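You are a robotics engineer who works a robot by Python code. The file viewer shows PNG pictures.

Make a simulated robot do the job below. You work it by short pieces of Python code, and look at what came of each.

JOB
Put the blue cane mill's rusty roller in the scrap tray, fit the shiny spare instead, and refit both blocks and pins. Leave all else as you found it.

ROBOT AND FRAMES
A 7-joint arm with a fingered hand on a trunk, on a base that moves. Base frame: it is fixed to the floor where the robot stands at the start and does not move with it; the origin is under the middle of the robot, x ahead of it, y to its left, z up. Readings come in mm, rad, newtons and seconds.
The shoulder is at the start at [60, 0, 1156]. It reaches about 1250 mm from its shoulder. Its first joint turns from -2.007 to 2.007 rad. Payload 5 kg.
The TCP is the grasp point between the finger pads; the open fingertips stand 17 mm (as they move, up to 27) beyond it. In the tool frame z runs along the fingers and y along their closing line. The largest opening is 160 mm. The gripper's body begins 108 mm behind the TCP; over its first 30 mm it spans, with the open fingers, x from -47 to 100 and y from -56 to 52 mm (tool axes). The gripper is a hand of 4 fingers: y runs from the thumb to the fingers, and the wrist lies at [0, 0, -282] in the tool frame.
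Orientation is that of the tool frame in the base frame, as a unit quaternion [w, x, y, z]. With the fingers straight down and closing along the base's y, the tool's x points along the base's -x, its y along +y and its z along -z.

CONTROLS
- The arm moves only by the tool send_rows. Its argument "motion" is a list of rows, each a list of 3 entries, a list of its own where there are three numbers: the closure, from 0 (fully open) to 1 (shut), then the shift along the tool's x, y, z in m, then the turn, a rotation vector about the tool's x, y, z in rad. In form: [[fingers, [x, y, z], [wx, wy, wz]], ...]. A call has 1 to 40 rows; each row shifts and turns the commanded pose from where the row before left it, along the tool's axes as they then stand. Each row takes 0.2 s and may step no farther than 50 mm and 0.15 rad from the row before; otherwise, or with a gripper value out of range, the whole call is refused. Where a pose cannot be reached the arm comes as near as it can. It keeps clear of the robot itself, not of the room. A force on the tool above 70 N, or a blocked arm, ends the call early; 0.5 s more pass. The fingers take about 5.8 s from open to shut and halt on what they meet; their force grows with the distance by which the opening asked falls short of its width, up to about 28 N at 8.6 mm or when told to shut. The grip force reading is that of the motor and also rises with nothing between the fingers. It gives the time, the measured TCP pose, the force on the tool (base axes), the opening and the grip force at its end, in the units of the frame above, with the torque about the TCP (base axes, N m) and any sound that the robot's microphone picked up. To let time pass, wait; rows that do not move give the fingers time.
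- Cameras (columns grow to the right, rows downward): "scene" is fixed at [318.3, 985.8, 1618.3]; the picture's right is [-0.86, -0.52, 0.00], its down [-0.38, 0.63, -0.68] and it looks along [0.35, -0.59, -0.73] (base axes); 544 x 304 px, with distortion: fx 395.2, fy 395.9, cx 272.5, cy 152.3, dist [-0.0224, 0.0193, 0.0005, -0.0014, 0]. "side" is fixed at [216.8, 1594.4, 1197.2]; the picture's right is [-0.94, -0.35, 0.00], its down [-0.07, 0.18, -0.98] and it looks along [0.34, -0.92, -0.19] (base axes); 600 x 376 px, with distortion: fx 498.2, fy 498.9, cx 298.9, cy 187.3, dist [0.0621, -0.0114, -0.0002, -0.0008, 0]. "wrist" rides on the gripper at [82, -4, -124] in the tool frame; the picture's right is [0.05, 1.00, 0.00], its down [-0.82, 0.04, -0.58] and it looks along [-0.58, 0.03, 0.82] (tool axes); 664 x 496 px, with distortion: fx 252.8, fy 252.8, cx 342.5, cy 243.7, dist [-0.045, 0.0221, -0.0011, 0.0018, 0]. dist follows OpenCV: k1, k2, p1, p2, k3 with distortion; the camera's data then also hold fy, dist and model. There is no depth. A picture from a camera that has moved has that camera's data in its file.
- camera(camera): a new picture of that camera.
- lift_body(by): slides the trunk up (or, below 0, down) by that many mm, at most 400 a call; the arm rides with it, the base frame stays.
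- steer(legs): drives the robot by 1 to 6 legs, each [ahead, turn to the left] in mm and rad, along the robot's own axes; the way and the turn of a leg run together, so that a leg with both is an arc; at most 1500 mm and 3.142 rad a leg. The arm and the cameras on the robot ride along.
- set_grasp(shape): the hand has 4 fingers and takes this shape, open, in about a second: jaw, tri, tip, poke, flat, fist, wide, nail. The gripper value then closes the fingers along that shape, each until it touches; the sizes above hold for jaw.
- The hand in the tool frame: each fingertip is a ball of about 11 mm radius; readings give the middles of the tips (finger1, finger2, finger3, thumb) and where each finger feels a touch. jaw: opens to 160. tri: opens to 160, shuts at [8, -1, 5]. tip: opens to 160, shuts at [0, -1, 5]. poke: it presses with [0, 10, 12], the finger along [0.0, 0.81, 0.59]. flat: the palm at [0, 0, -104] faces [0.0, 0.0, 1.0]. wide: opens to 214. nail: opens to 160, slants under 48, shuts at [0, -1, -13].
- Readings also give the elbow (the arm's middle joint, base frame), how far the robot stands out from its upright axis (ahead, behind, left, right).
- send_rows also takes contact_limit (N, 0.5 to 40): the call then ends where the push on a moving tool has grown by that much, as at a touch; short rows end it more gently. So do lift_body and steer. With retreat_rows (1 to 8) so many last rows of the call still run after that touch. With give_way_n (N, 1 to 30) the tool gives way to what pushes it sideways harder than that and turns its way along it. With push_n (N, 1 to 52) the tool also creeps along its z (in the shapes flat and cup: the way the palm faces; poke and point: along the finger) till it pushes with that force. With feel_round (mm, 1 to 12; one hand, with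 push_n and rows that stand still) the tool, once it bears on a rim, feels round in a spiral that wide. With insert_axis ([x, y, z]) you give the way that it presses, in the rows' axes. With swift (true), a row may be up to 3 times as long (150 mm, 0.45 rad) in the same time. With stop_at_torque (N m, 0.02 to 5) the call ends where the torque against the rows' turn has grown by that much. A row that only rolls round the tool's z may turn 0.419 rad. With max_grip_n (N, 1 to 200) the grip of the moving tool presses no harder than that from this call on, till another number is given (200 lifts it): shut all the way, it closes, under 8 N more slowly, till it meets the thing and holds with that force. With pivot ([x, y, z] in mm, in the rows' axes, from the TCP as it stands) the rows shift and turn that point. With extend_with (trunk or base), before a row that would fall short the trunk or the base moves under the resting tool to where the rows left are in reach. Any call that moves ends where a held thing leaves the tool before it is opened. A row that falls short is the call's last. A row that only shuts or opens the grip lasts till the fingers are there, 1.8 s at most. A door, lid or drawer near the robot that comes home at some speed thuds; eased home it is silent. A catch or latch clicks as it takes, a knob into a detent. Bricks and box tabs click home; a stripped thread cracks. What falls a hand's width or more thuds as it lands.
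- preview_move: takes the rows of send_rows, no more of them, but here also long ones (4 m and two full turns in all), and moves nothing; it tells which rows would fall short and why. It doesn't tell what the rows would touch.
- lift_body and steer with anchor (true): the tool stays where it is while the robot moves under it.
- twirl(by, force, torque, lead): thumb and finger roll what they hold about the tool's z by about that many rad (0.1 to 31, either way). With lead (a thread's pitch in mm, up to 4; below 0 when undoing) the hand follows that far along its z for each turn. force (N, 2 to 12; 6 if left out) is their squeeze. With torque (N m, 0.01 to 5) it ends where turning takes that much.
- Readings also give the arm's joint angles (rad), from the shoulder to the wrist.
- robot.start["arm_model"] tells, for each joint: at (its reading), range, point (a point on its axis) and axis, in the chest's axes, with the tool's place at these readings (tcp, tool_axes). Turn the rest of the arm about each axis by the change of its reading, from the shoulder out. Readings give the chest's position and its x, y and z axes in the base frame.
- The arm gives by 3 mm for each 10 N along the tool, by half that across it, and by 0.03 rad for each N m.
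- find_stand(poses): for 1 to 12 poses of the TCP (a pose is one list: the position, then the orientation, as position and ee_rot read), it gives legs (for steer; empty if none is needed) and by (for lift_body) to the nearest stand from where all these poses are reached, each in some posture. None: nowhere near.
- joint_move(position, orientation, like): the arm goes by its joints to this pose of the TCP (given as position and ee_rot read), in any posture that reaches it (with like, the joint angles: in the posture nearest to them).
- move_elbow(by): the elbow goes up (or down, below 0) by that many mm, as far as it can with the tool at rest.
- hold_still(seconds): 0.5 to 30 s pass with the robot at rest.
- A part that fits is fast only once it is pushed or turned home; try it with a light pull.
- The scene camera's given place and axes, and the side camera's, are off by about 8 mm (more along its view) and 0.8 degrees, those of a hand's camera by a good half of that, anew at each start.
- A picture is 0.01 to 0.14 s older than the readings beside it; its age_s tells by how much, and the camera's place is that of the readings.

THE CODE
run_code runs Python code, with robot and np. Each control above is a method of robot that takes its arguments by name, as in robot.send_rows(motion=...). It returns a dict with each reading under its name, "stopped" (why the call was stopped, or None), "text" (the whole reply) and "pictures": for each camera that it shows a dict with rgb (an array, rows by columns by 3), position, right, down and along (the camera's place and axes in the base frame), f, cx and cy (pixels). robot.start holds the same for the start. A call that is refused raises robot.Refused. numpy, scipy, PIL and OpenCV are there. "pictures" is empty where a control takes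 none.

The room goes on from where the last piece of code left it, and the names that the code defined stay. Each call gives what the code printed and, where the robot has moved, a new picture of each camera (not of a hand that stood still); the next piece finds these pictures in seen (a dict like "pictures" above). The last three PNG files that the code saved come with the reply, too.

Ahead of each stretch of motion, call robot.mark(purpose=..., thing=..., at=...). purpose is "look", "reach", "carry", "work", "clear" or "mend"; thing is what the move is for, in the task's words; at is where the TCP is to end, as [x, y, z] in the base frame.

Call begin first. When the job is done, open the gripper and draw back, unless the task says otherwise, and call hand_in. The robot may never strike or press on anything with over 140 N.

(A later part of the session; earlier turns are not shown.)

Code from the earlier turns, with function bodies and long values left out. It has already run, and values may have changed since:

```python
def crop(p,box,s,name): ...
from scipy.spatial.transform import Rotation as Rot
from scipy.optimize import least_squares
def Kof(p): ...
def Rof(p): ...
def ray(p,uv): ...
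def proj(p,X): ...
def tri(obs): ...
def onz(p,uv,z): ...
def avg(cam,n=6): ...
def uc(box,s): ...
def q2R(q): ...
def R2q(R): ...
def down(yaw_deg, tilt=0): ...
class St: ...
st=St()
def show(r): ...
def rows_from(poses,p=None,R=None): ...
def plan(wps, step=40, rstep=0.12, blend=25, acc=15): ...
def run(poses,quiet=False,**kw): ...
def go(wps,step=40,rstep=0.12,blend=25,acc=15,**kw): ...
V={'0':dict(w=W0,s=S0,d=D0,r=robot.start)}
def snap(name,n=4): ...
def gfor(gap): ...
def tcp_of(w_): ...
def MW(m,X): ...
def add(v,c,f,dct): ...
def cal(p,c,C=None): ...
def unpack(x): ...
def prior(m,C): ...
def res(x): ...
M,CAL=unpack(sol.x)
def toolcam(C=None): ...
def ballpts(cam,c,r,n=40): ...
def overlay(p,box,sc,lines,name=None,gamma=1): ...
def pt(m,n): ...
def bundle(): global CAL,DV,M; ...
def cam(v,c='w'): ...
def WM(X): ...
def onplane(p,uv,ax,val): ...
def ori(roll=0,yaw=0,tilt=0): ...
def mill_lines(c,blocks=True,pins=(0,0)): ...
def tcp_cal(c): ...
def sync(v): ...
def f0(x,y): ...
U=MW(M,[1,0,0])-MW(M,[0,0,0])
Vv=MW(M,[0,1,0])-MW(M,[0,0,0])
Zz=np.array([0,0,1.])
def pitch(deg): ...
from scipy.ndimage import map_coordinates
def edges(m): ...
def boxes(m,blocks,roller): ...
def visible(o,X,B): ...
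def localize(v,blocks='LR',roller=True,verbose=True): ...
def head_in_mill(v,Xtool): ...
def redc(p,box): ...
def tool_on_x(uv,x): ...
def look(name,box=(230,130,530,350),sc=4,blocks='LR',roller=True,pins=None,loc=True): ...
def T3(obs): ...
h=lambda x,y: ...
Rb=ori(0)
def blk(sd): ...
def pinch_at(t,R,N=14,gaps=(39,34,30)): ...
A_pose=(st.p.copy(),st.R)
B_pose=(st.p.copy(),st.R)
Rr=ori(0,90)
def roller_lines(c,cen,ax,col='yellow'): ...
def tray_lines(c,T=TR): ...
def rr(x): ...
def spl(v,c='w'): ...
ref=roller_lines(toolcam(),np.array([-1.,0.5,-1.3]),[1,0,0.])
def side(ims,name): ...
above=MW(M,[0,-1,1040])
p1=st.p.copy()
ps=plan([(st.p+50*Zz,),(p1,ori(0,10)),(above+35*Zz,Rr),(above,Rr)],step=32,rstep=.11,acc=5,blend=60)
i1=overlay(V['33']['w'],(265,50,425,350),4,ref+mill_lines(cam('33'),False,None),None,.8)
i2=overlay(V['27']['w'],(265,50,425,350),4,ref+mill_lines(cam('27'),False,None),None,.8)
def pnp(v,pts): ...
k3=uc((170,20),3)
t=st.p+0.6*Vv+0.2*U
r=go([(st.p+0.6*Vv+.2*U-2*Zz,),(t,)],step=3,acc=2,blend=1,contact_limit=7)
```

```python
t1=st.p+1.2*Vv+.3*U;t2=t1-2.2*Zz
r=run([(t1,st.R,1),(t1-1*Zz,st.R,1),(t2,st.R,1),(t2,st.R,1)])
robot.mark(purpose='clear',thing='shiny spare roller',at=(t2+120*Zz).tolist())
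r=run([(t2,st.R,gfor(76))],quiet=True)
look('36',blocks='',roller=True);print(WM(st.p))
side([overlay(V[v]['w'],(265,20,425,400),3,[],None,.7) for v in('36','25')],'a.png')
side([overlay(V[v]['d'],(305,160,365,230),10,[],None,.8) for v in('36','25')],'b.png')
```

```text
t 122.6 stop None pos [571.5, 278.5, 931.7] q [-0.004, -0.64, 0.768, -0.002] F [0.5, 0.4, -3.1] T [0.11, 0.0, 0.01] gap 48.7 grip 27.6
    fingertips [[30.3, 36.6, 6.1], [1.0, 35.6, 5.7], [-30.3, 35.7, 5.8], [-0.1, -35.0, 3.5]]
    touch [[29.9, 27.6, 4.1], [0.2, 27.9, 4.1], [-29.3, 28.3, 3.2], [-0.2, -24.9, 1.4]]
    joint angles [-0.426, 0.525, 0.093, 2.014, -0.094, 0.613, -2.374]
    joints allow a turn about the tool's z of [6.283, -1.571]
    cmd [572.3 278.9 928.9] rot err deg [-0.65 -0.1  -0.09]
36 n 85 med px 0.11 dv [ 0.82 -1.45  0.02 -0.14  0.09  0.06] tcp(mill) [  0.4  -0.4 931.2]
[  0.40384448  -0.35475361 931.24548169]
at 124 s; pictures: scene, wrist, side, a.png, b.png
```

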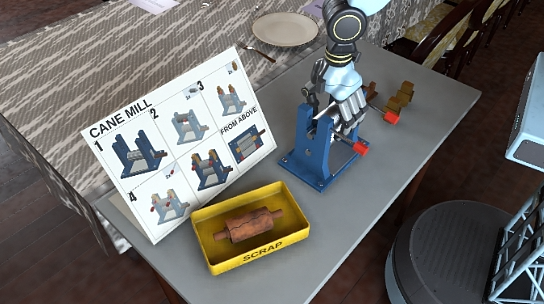

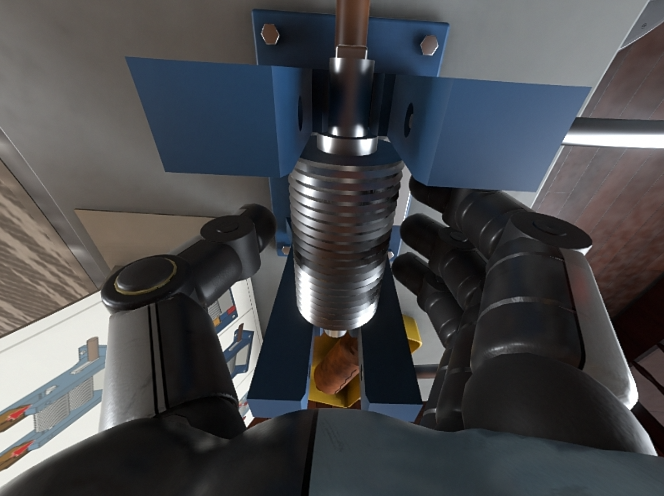

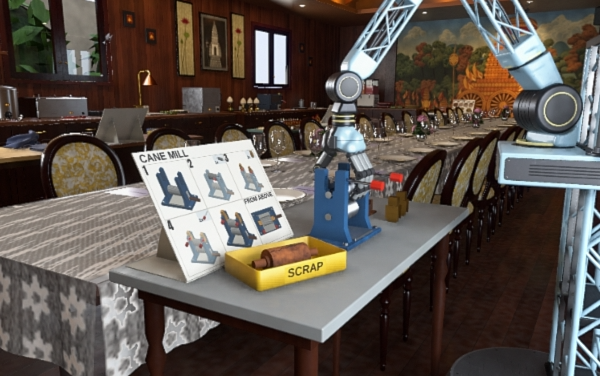

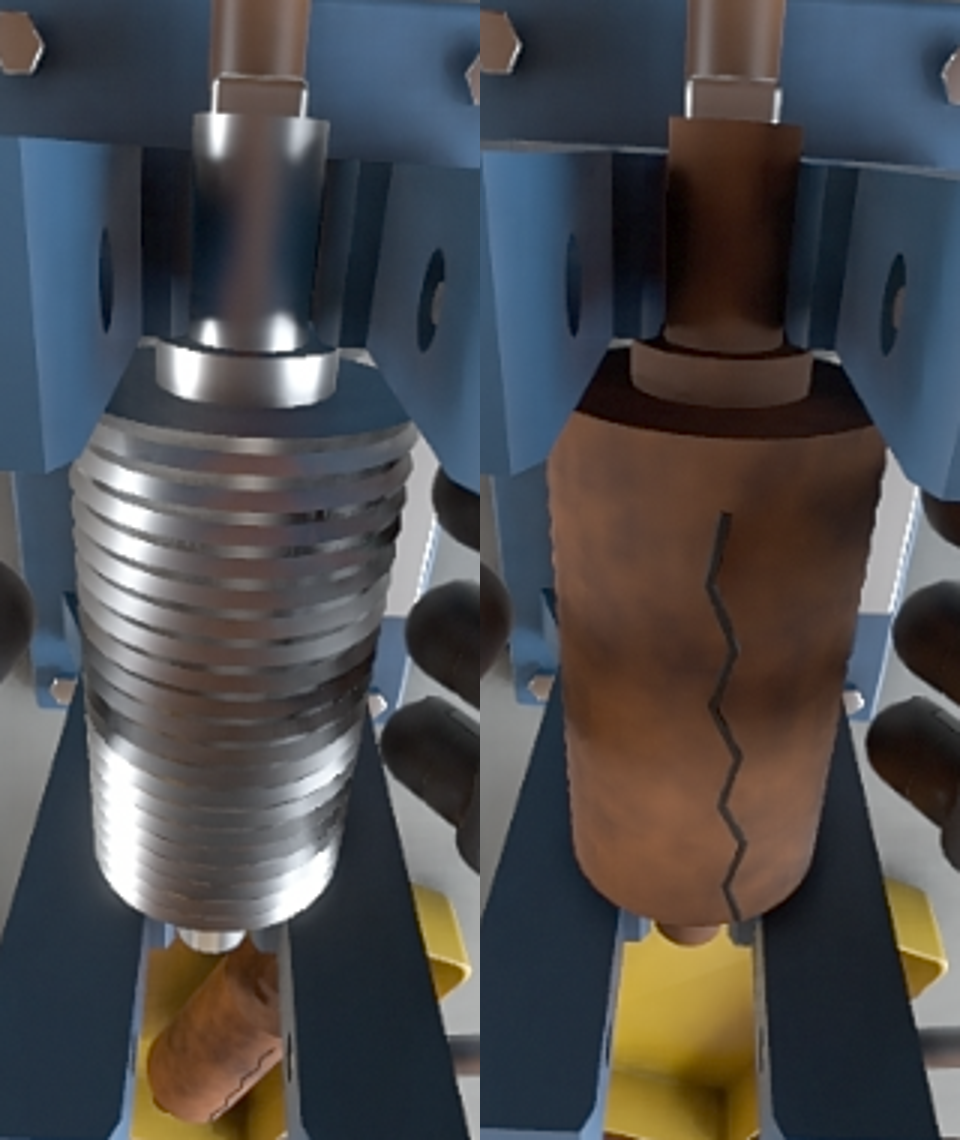

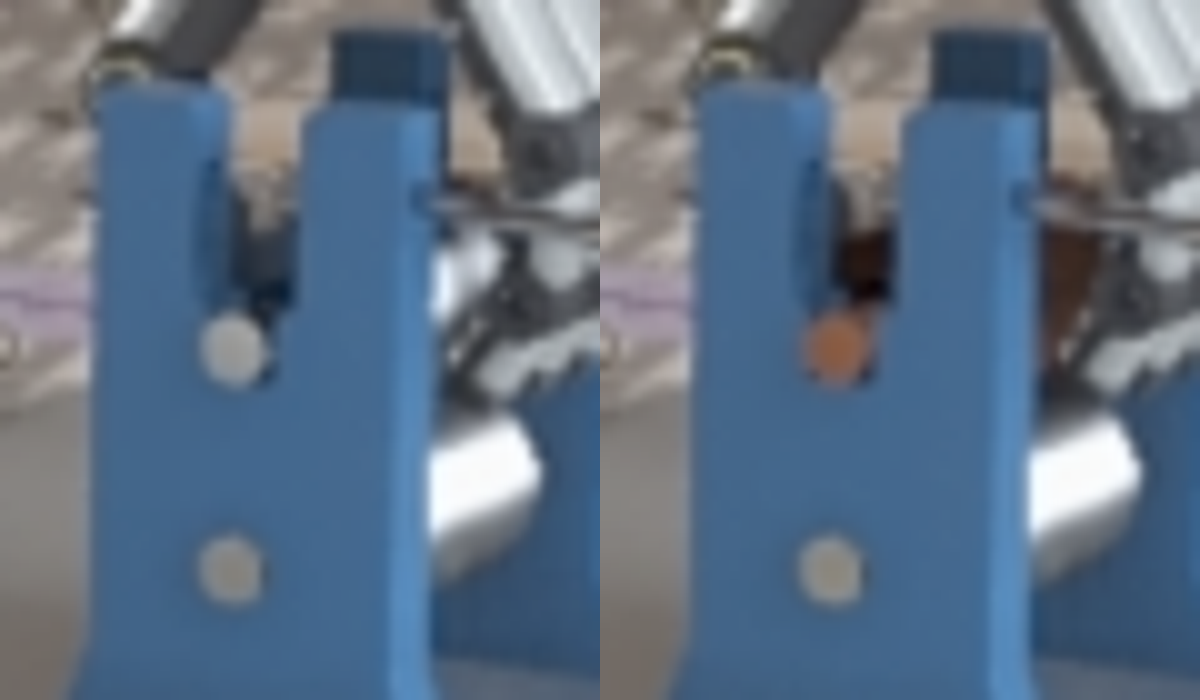

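```python
sync('36')
r=go([(MW(M,[0,0,1062]),Rr,gfor(90))],step=30,acc=7,quiet=True)
Bg=B_pose[0]+1.0*U+1.5*Zz
robot.mark(purpose='reach',thing='right block',at=Bg.tolist())
r=robot.set_grasp(shape='tip');st.g=0
up=Bg.copy();up[2]=1066
ps=plan([(up,Rb,gfor(85)),(Bg+60*Zz,Rb,gfor(50)),(Bg,Rb,gfor(47))],step=24,rstep=.13,acc=6,blend=30)
print(len(ps),robot.preview_move(motion=rows_from(ps))['text'])
r=run(ps)
look('37',box=(200,100,500,320),loc=False);print(WM(st.p))
side([overlay(V[v]['w'],(305,150,380,270),8,[],None,.7) for v in('37','16')],'a.png')
```

```text
24 every row is in reach
fingertips at the last pose, as now bent (base frame): [[459.0, 176.0, 882.0], [482.0, 139.0, 862.0], [517.0, 162.0, 879.0], [450.0, -38.0, 863.0]]
t 133.6 stop None pos [465.9, 50.0, 868.6] q [-0.001, 0.089, 0.996, 0.002] F [0.9, 0.1, -0.6] T [0.03, 0.01, 0.0] gap 46.8 grip 0.0
    fingertips [[30.0, 121.0, -10.5], [-0.9, 33.3, 6.0], [-29.9, 125.0, -14.8], [0.0, -36.1, 3.6]]
    joint angles [-0.201, 0.454, -0.089, 2.449, 0.178, 0.246, -1.443]
    joints allow a turn about the tool's z of [5.411, -2.967]
    cmd [466.9  49.6 873.5] rot err deg [-0.22  0.14 -0.31]
[ -62.09509623 -242.83714781  869.58496775]
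at 134 s; pictures: scene, wrist, side, a.png
```

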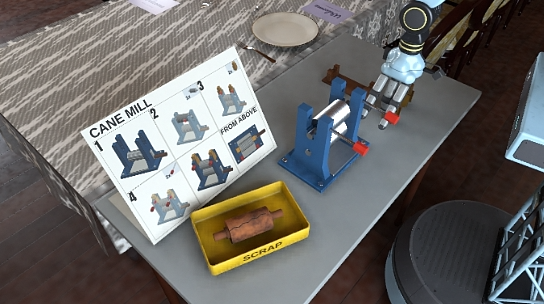

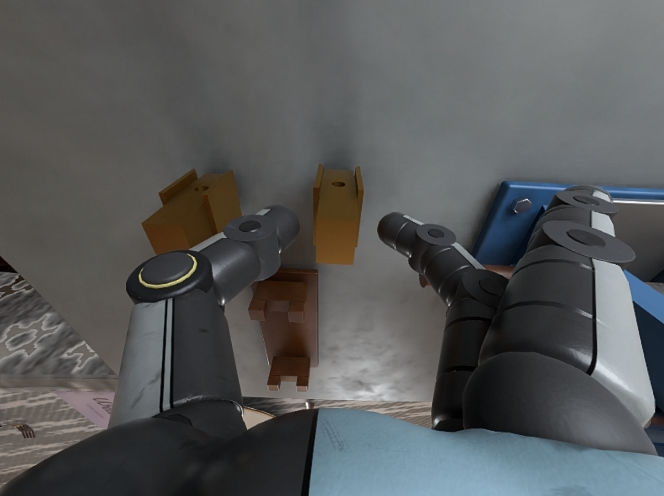

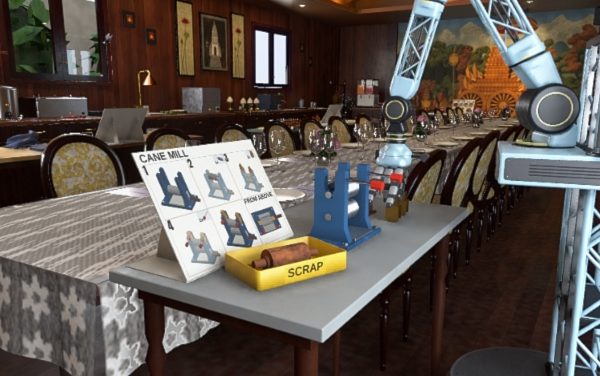

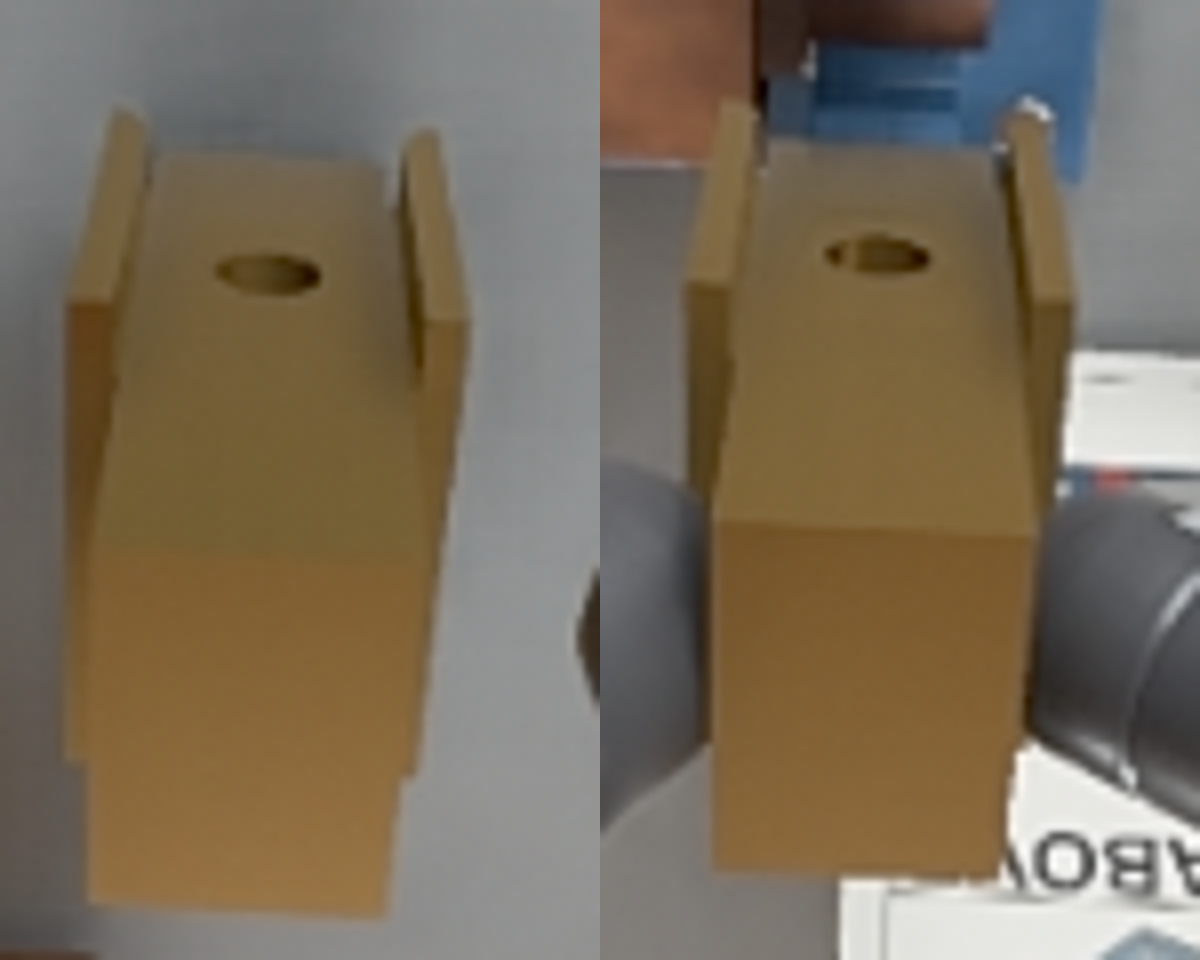

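```python
# block frame: origin at knob top centre, axes u,v,z
BK=dict(kw=14.7,kt=10.9,H=80,fu=21,fo=14.7,ft=-26,fb=-69)
def bedges(b=BK):
    kw,kt,H,fu,fo,ft,fb=[b[k] for k in('kw','kt','H','fu','fo','ft','fb')]
    E=[([kw,-kt,0],[kw,kt,0]),([-kw,-kt,0],[-kw,kt,0]),([-kw,-kt+2,-H],[-kw,kt-2,-H])]
    for s_ in(1,-1):
        E+=[([0,s_*kt,0],[kw,s_*kt,0]),([-fu,s_*fo,ft],[-fu,s_*fo,fb]),([-fu,s_*fo,ft],[-4,s_*fo,ft])]
    return np.array(E,float)
FL=Rot.from_matrix(np.diag([-1.,1,-1]))
def b2t(x,X): return FL.apply(Rot.from_rotvec(np.radians(x[3:])).apply(X)+x[:3])
def blockpose(v,x0=(0,-.7,5.2,0,0,0),b=BK,draw=None):
    img=V[v]['w']['rgb'];tc=toolcam();X=[];T=[]
    for a,e in bedges(b):
        for t in np.linspace(.12,.88,10):X.append(a+(e-a)*t);T.append((e-a)/np.linalg.norm(e-a))
    X=np.array(X);T=np.array(T);x=np.array(x0,float)
    for rng in(6,4,2,1.5):
        uv=proj(tc,b2t(x,X));tt=proj(tc,b2t(x,X+T))-uv;tt/=np.linalg.norm(tt,axis=1)[:,None];nn=np.c_[-tt[:,1],tt[:,0]]
        ss=np.arange(-rng-1.5,rng+1.51,.25);Q=uv[:,None]+ss[None,:,None]*nn[:,None]
        pr=np.stack([map_coordinates(img[...,k],[Q[...,1],Q[...,0]],order=1,mode='nearest') for k in range(3)],-1)
        g=np.linalg.norm(pr[:,4:]-pr[:,:-4],axis=2);sg=ss[2:-2];idx=[];tg=[]
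        for i in range(len(uv)):
            j=np.argmax(g[i,4:-4])+4
            if g[i,j]<4 or j in(4,len(sg)-5):continue
            ww=np.maximum(g[i,j-4:j+5]-.5*g[i,j],0);idx.append(i);tg.append(uv[i]+nn[i]*(ww@sg[j-4:j+5])/ww.sum())
        idx=np.array(idx);tg=np.array(tg)
        f=lambda e:((proj(tc,b2t(e,X[idx]))-tg)*nn[idx]).sum(1)
        x=least_squares(lambda e:np.r_[f(e)/.5,(e-x0)/[4,4,3,.6,.6,.6]],x+1e-3,loss='soft_l1').x
    print(v,'knob top from TCP (u,v,z, rot)',x.round(2),'n',len(idx),'med',np.median(abs(f(x))).round(2))
    return x
def bl(x,b=BK): return [(proj(toolcam(),b2t(x,e)),'cyan') for e in bedges(b)]
xs={v:blockpose(v) for v in('16','17','18','22','19','23')};xs['37']=blockpose('37',(0,-2,9,0,0,0))
side([overlay(V[v]['w'],(305,150,380,270),8,bl(xs[v]),None,.7) for v in('37','17')],'a.png')
```

```text
16 knob top from TCP (u,v,z, rot) [-1.24 -1.2   7.21 -0.26 -0.81  0.21] n 90 med 0.15
17 knob top from TCP (u,v,z, rot) [-1.21 -1.18  7.06 -0.45 -0.91  0.16] n 89 med 0.16
18 knob top from TCP (u,v,z, rot) [-1.1  -1.24  6.99 -0.4  -0.48  0.15] n 88 med 0.17
22 knob top from TCP (u,v,z, rot) [-1.93  0.74  8.29 -1.26 -0.93 -0.  ] n 88 med 0.16
19 knob top from TCP (u,v,z, rot) [-1.02 -1.21  8.54 -0.23 -0.89  0.12] n 87 med 0.21
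23 knob top from TCP (u,v,z, rot) [-0.54 -1.04  9.59  0.18 -0.55  0.01] n 90 med 0.16
37 knob top from TCP (u,v,z, rot) [-1.53 -2.49 11.54 -0.03 -0.82 -0.61] n 84 med 0.22
at 134 s; pictures: a.png
```

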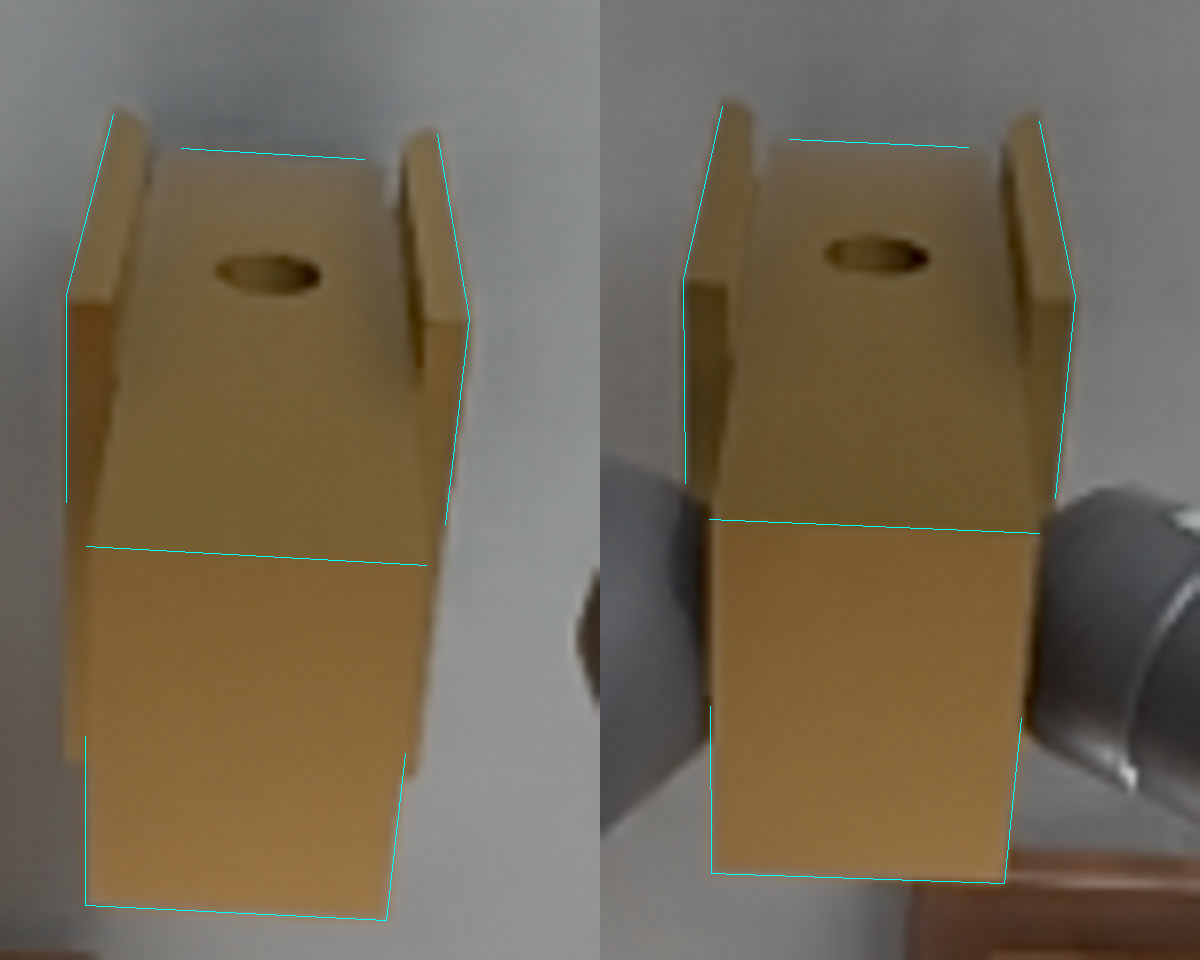

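```python
XREF=np.array([-1.2,-1.2,7.1,-.3,-.85,.15])
def grab_block(x):
    e=x-XREF;t=st.p+st.R.apply(FL.apply(e[:3]));R=Rot.from_euler('z',e[5],degrees=True)*st.R
    r=pinch_at(t,R,N=14,gaps=(42,36,31))
    assert 16<r['finger_gap']<23 and r['grip_force']>10
grab_block(xs['37'])
snap('38',3);sync('38');blockpose('38')
over=blk(-1)+64*Zz
robot.mark(purpose='carry',thing='right block',at=blk(-1).tolist())
p1=st.p.copy();p1[2]=1075
ps=plan([(p1,Rb),(over+22*Zz,Rb),(over,Rb)],step=26,acc=5,blend=30)
r=run(ps)
look('39',box=(250,90,450,290),sc=5,blocks='');x=blockpose('39')
def block_err(v,x,sd):
    p,R=tcp_cal(cam(v));e=x-XREF+[0,-.7,5.2,0,0,0];out=[WM(p+R.apply(b2t(e,np.array([0,0,z_]))))-[0,sd*M['c'],0] for z_ in(0,-75.)]
    Rb_=Rot.from_euler('z',-M['yaw'],degrees=True)*R*FL*Rot.from_rotvec(np.radians(e[3:]))
    print('top',out[0].round(1),'foot',out[1].round(1),'rot',np.degrees(Rb_.as_rotvec()).round(2));return out,Rb_
be=block_err('39',x,-1)
crop(V['39']['d'],(320,110,400,190),11,'b.png')
```

```text
t 137.2 stop None pos [464.6, 49.1, 871.9] q [0.0, 0.098, 0.995, 0.003] F [-0.3, 0.6, 0.2] T [-0.04, -0.01, -0.02] gap 16.2 grip 13.8
    mean force [-0.05, 0.17, 0.09]
    fingertips [[30.4, 96.1, 4.2], [-0.8, 18.5, 6.5], [-30.1, 94.4, 4.5], [-0.4, -20.5, 4.5]]
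    touch [None, [0.1, 10.9, 5.7], None, [-0.6, -11.2, 4.5]]
    joint angles [-0.204, 0.442, -0.096, 2.45, 0.182, 0.255, -1.431]
    joints allow a turn about the tool's z of [5.411, -2.967]
    cmd [466.1  49.8 874. ] rot err deg [-0.14 -0.06  0.29]
38 knob top from TCP (u,v,z, rot) [-1.   -1.01  8.04 -0.54 -0.9   0.12] n 87 med 0.16
t 142.0 stop None pos [558.2, 211.9, 1082.7] q [0.001, 0.094, 0.996, -0.001] F [1.2, 0.6, -5.9] T [0.0, -0.02, 0.04] gap 16.2 grip 13.9
    fingertips [[30.4, 96.1, 4.2], [-0.8, 18.5, 6.5], [-30.1, 94.4, 4.5], [-0.4, -20.5, 4.5]]
    touch [None, [-0.2, 11.8, 6.3], None, [0.4, -11.8, 4.2]]
    joint angles [-0.466, 0.244, -0.07, 2.035, 0.019, 0.86, -0.997]
    joints allow a turn about the tool's z of [5.061, -2.094]
    cmd [ 559.5  210.8 1083. ] rot err deg [ 0.1  -0.12  0.27]
39 n 243 med px 0.34 dv [ 0.05  0.48  1.95  0.   -0.06  0.06] tcp(mill) [   0.6  -67.  1082.2]
39 knob top from TCP (u,v,z, rot) [-1.65 -1.07  8.93 -0.2   0.83  0.67] n 85 med 0.15
top [   0.1    1.7 1089.2] foot [  -1.9    1.7 1014.3] rot [0.01 1.53 0.46]
at 142 s; pictures: scene, wrist, side, a.png, b.png
```

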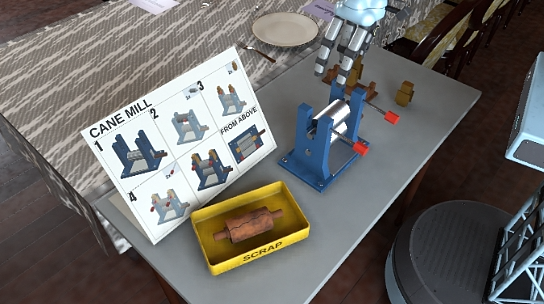

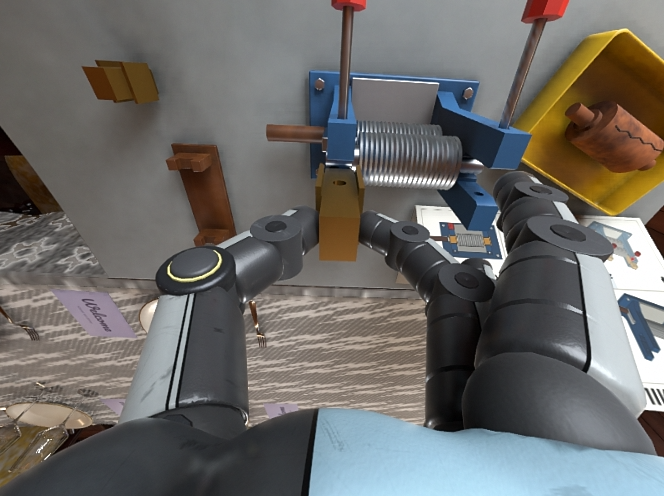

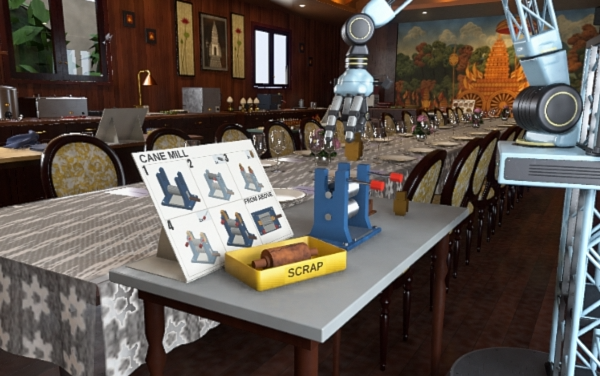

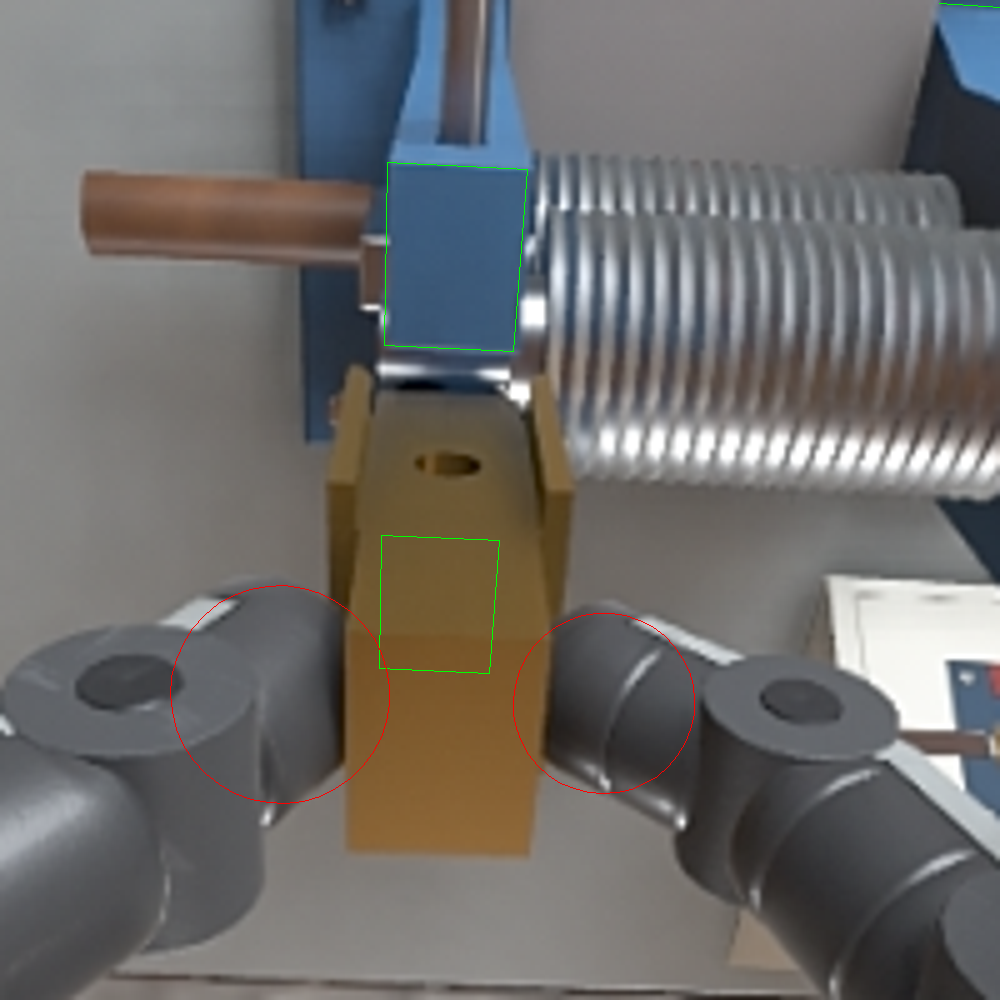

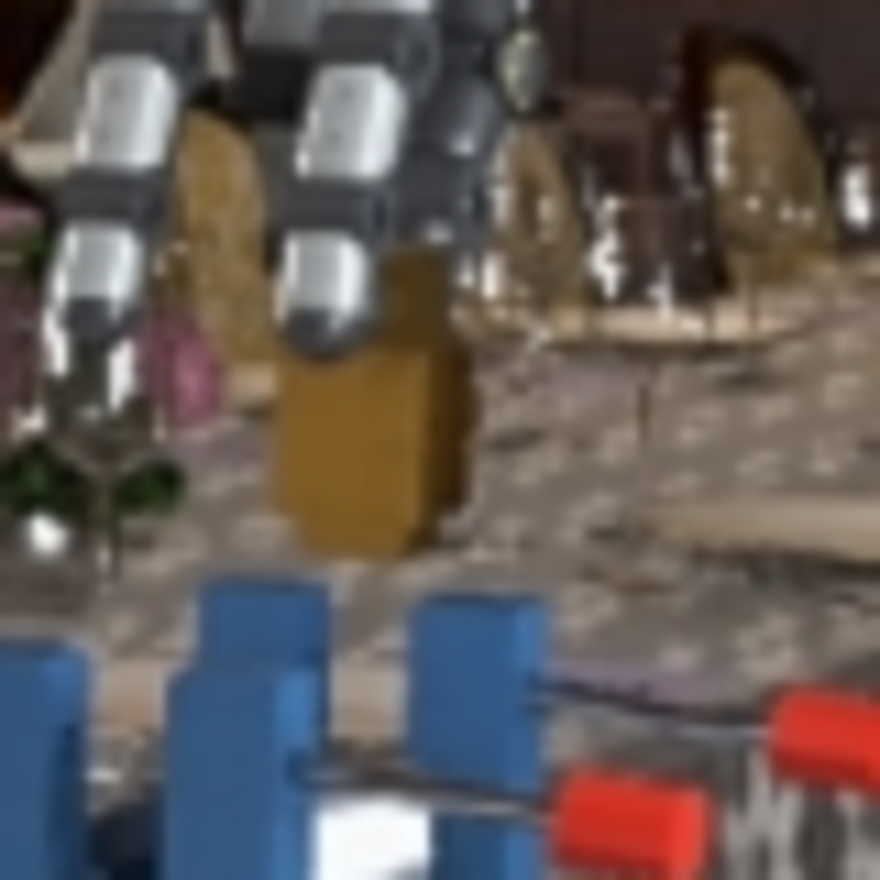

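```python
x38=blockpose('38')
side([overlay(V[v]['w'],(305,150,380,270),8,bl(x38),None,.7) for v in('39','38')],'a.png')
be=block_err('39',x38,-1)
```

```text
38 knob top from TCP (u,v,z, rot) [-1.   -1.01  8.04 -0.54 -0.9   0.12] n 87 med 0.16
top [   0.8    1.8 1088.3] foot [   1.     1.3 1013.3] rot [-0.33 -0.2  -0.09]
at 142 s; pictures: a.png
```

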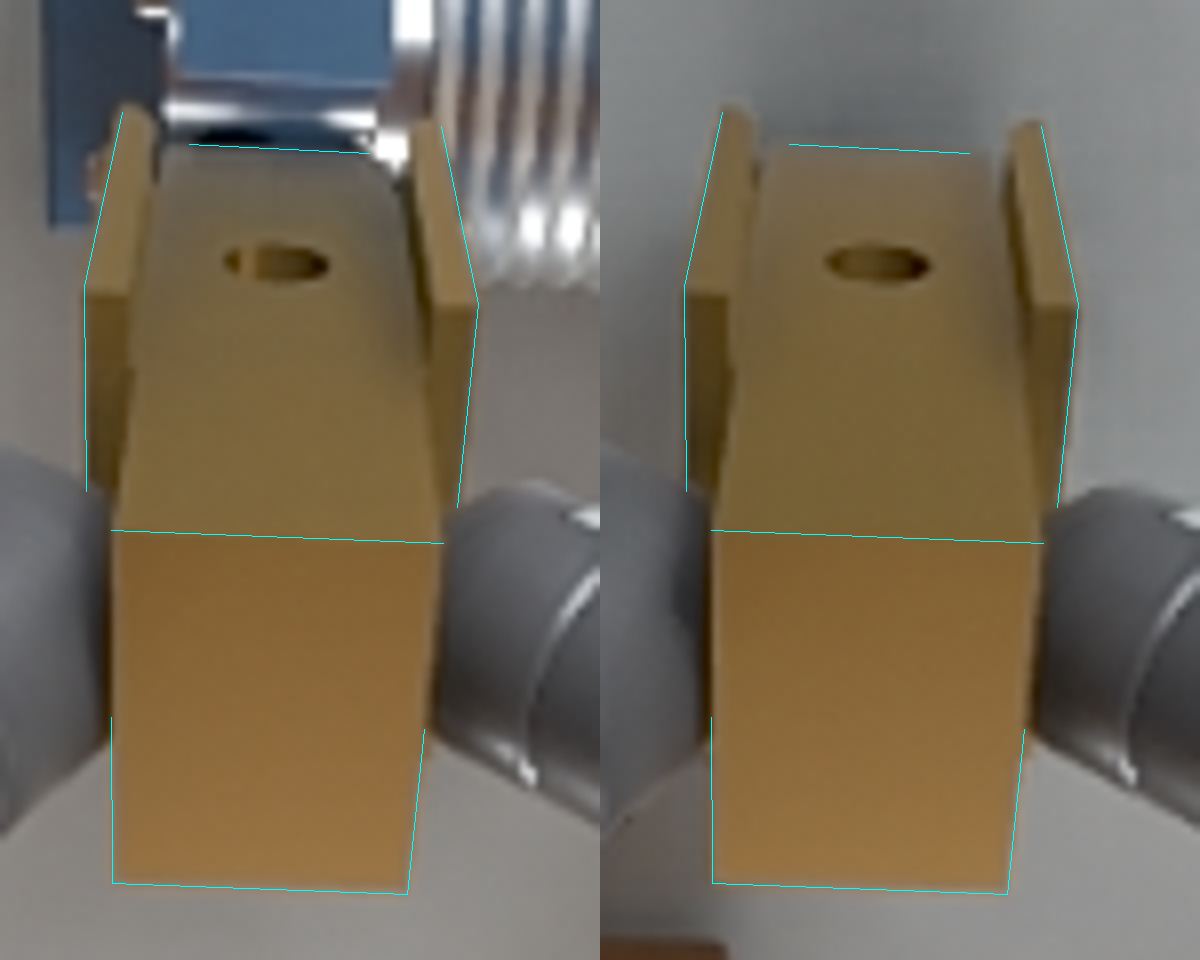

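```python
def lower_block(du,dv,zend=1013):
    p1=st.p+du*U+dv*Vv-4*Zz;p2=p1.copy();p2[2]=1023
    ps=plan([(p1,),(p2,)],step=4.5,acc=2.5,blend=1)
    z_=1023
    while z_>zend: z_-=2;q=p2.copy();q[2]=z_;ps.append((q,st.R,1.))
    return run(ps,contact_limit=4.5)
r=lower_block(-.8,-1.4)
look('40',box=(250,90,450,290),sc=5,blocks='R')
side([overlay(V[v]['w'],(300,110,385,280),6,[],None,.7) for v in('40','21')],'b.png')
```

```text
t 146.6 stop stopped in row 20: the force on the tool changed by as much as was asked; the commanded pose now lies on the row's line, as far along as the tool got pos [557.7, 211.3, 1020.2] q [0.002, 0.094, 0.996, 0.0] F [0.8, 3.3, -4.2] T [0.04, -0.04, -0.02] gap 16.2 grip 14.2
    fingertips [[30.4, 96.1, 4.2], [-0.8, 18.5, 6.5], [-30.1, 94.4, 4.5], [-0.4, -20.5, 4.5]]
    touch [None, [0.5, 11.3, 5.5], None, [-1.1, -10.8, 4.2]]
    joint angles [-0.48, 0.326, -0.089, 2.091, 0.04, 0.723, -1.018]
    joints allow a turn about the tool's z of [5.061, -2.967]
    stopped in row 20 the force on the tool changed by as much as was asked; the commanded pose now lies on the row's line, as far along as the tool got
    cmd [ 557.7  211.3 1020.2] rot err deg [0. 0. 0.]
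40 n 189 med px 0.27 dv [-0.12  0.69  1.78  0.02  0.01  0.11] tcp(mill) [   0.3  -68.7 1017.5]
at 147 s; pictures: scene, wrist, side, a.png, b.png
```

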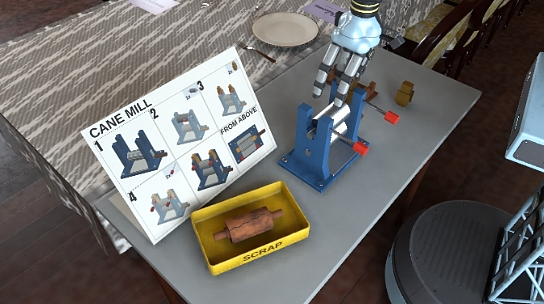

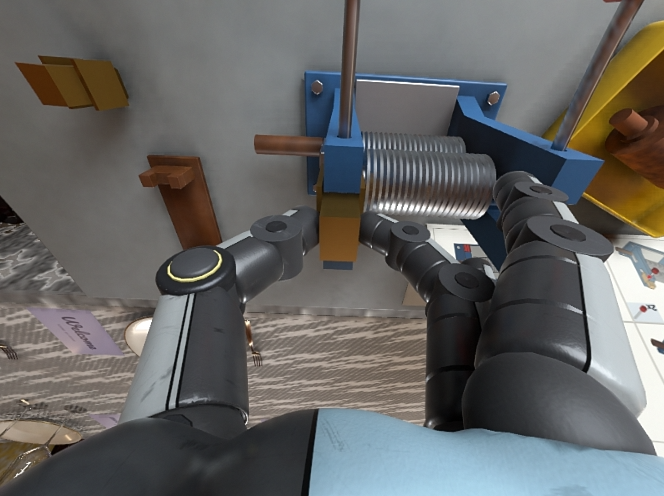

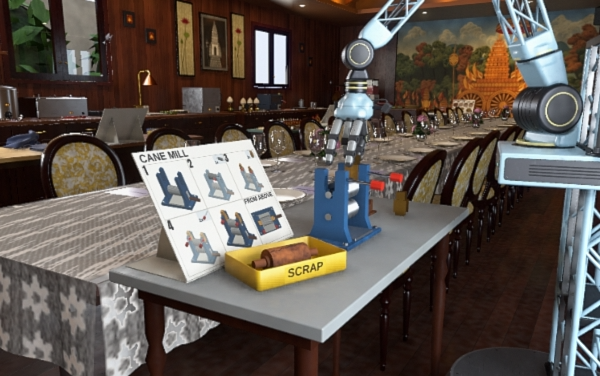

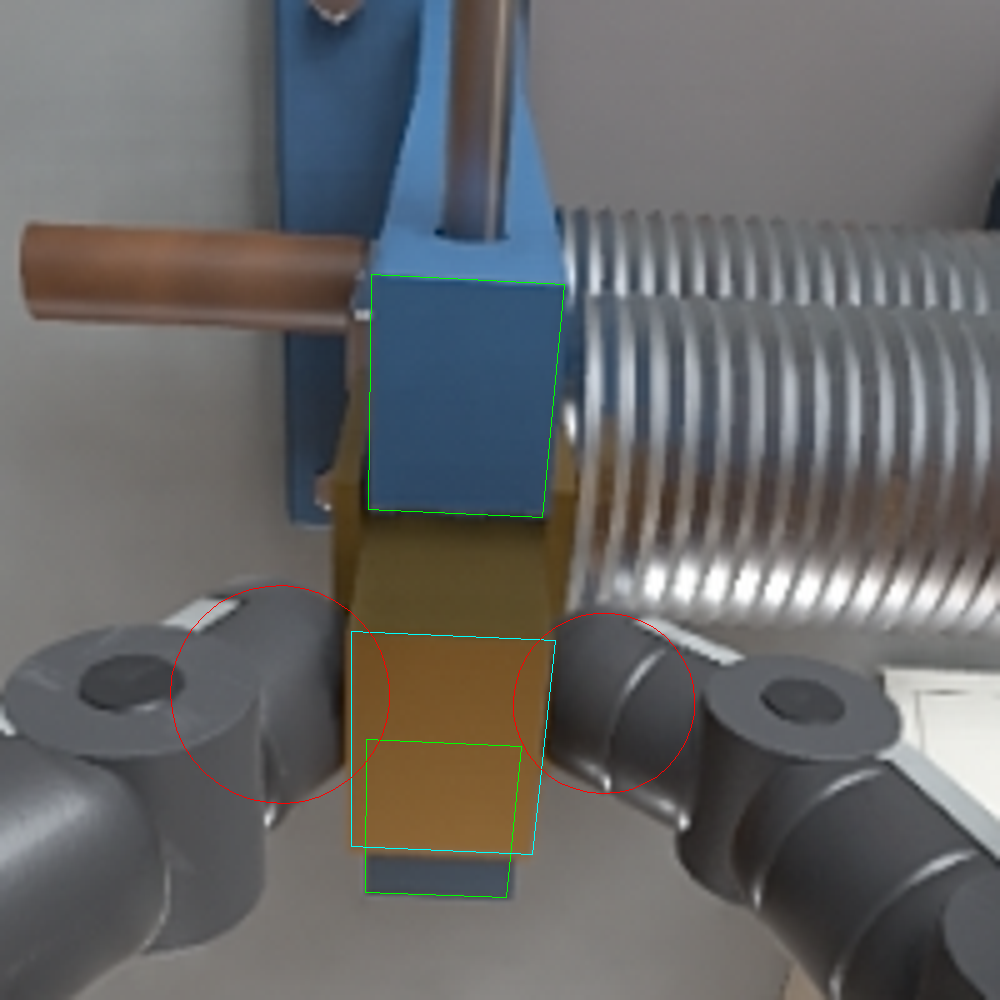

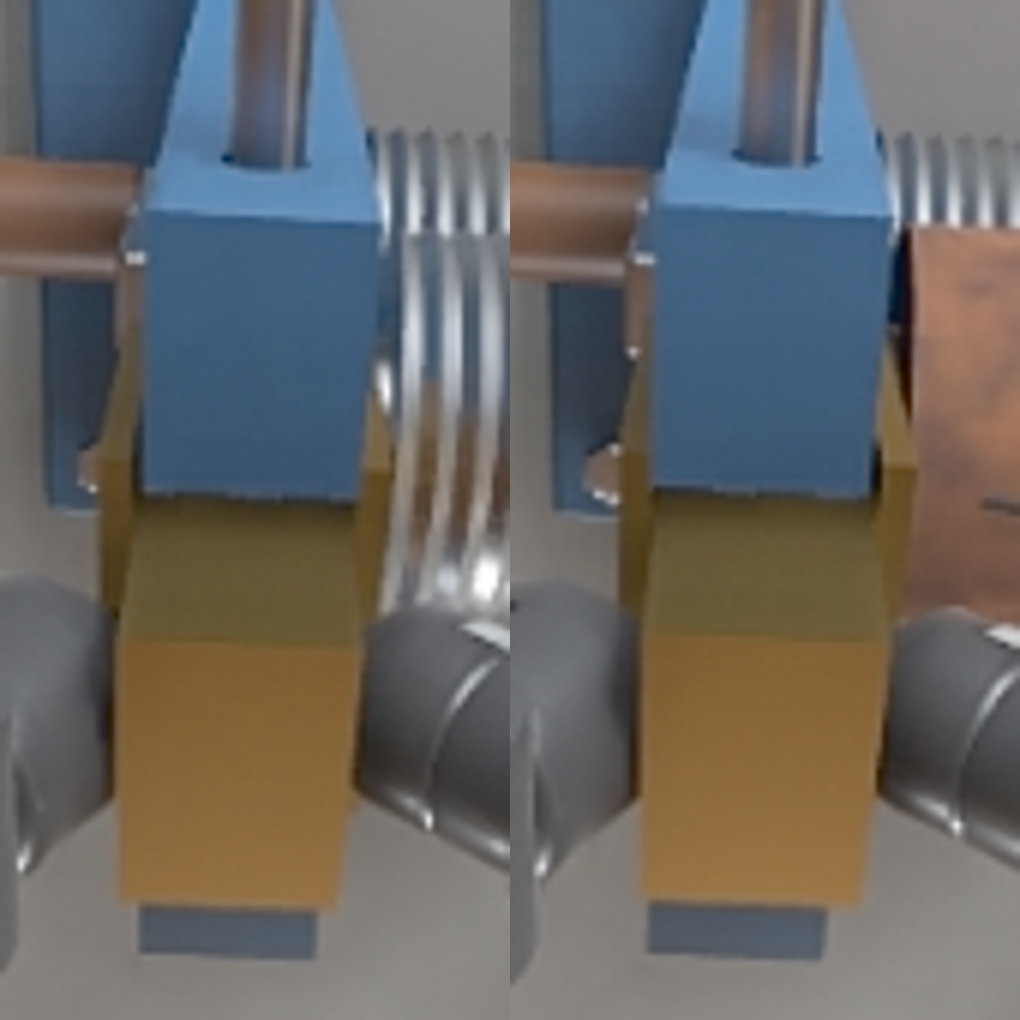

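```python
t1=st.p+1.0*Vv;t2=t1-2.2*Zz
r=run([(t1,st.R,1),(t1-1*Zz,st.R,1),(t2,st.R,1),(t2,st.R,1),(t2,st.R,1)])
robot.mark(purpose='clear',thing='right block',at=(t2+45*Zz).tolist())
r=run([(t2,st.R,gfor(47))],quiet=True)
look('41',blocks='R')
side([overlay(V[v]['w'],(300,110,385,280),6,[],None,.7) for v in('41','20')],'b.png')
Ag=A_pose[0]+3.5*Zz
robot.mark(purpose='reach',thing='left block',at=Ag.tolist())
r=go([(st.p+48*Zz,Rb),(MW(M,[-15,-190,1068]),Rb),(Ag+135*Zz,),(Ag,)],step=34,acc=6,blend=45)
look('42',loc=False);print(WM(st.p));x=blockpose('42',(-1,-1,7,0,-.8,0))
side([overlay(V['42']['w'],(305,150,380,270),8,bl(x),None,.7)],'a.png')
```

```text
t 147.6 stop None pos [557.9, 211.3, 1019.7] q [0.002, 0.094, 0.996, 0.0] F [1.5, 1.3, 3.3] T [0.07, -0.01, 0.03] gap 16.2 grip 14.5
    mean force [1.7, 0.74, 1.95]
    fingertips [[30.4, 96.1, 4.2], [-0.8, 18.5, 6.5], [-30.1, 94.4, 4.5], [-0.4, -20.5, 4.5]]
    touch [None, [0.1, 10.9, 5.8], None, [0.0, -10.1, 4.3]]
    joint angles [-0.48, 0.328, -0.089, 2.089, 0.038, 0.721, -1.016]
    joints allow a turn about the tool's z of [5.061, -2.967]
    cmd [ 560.   211.8 1015.3] rot err deg [-0.1   0.03  0.16]
41 n 222 med px 0.31 dv [0.3  0.36 1.53 0.06 0.   0.09] tcp(mill) [   0.5  -68.  1017.9]
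t 154.8 stop None pos [454.1, -47.4, 869.5] q [-0.001, 0.094, 0.996, 0.002] F [0.0, -0.2, 0.3] T [0.01, -0.02, 0.0] gap 47.1 grip 0.2
    fingertips [[29.9, 124.5, -15.6], [-0.2, 33.5, 5.9], [-29.8, 123.8, -14.4], [-0.3, -36.1, 4.6]]
    joint angles [0.005, 0.438, -0.124, 2.477, 0.241, 0.239, -1.735]
    joints allow a turn about the tool's z of [5.76, -2.618]
    cmd [457.5 -45.5 875.4] rot err deg [-0.22  0.14  0.27]
[ -56.55514002 -340.13145204  871.06287527]
42 knob top from TCP (u,v,z, rot) [ 0.86  0.41  9.15 -0.03 -1.08  0.82] n 89 med 0.17
at 155 s; pictures: scene, wrist, side, b.png, a.png
```

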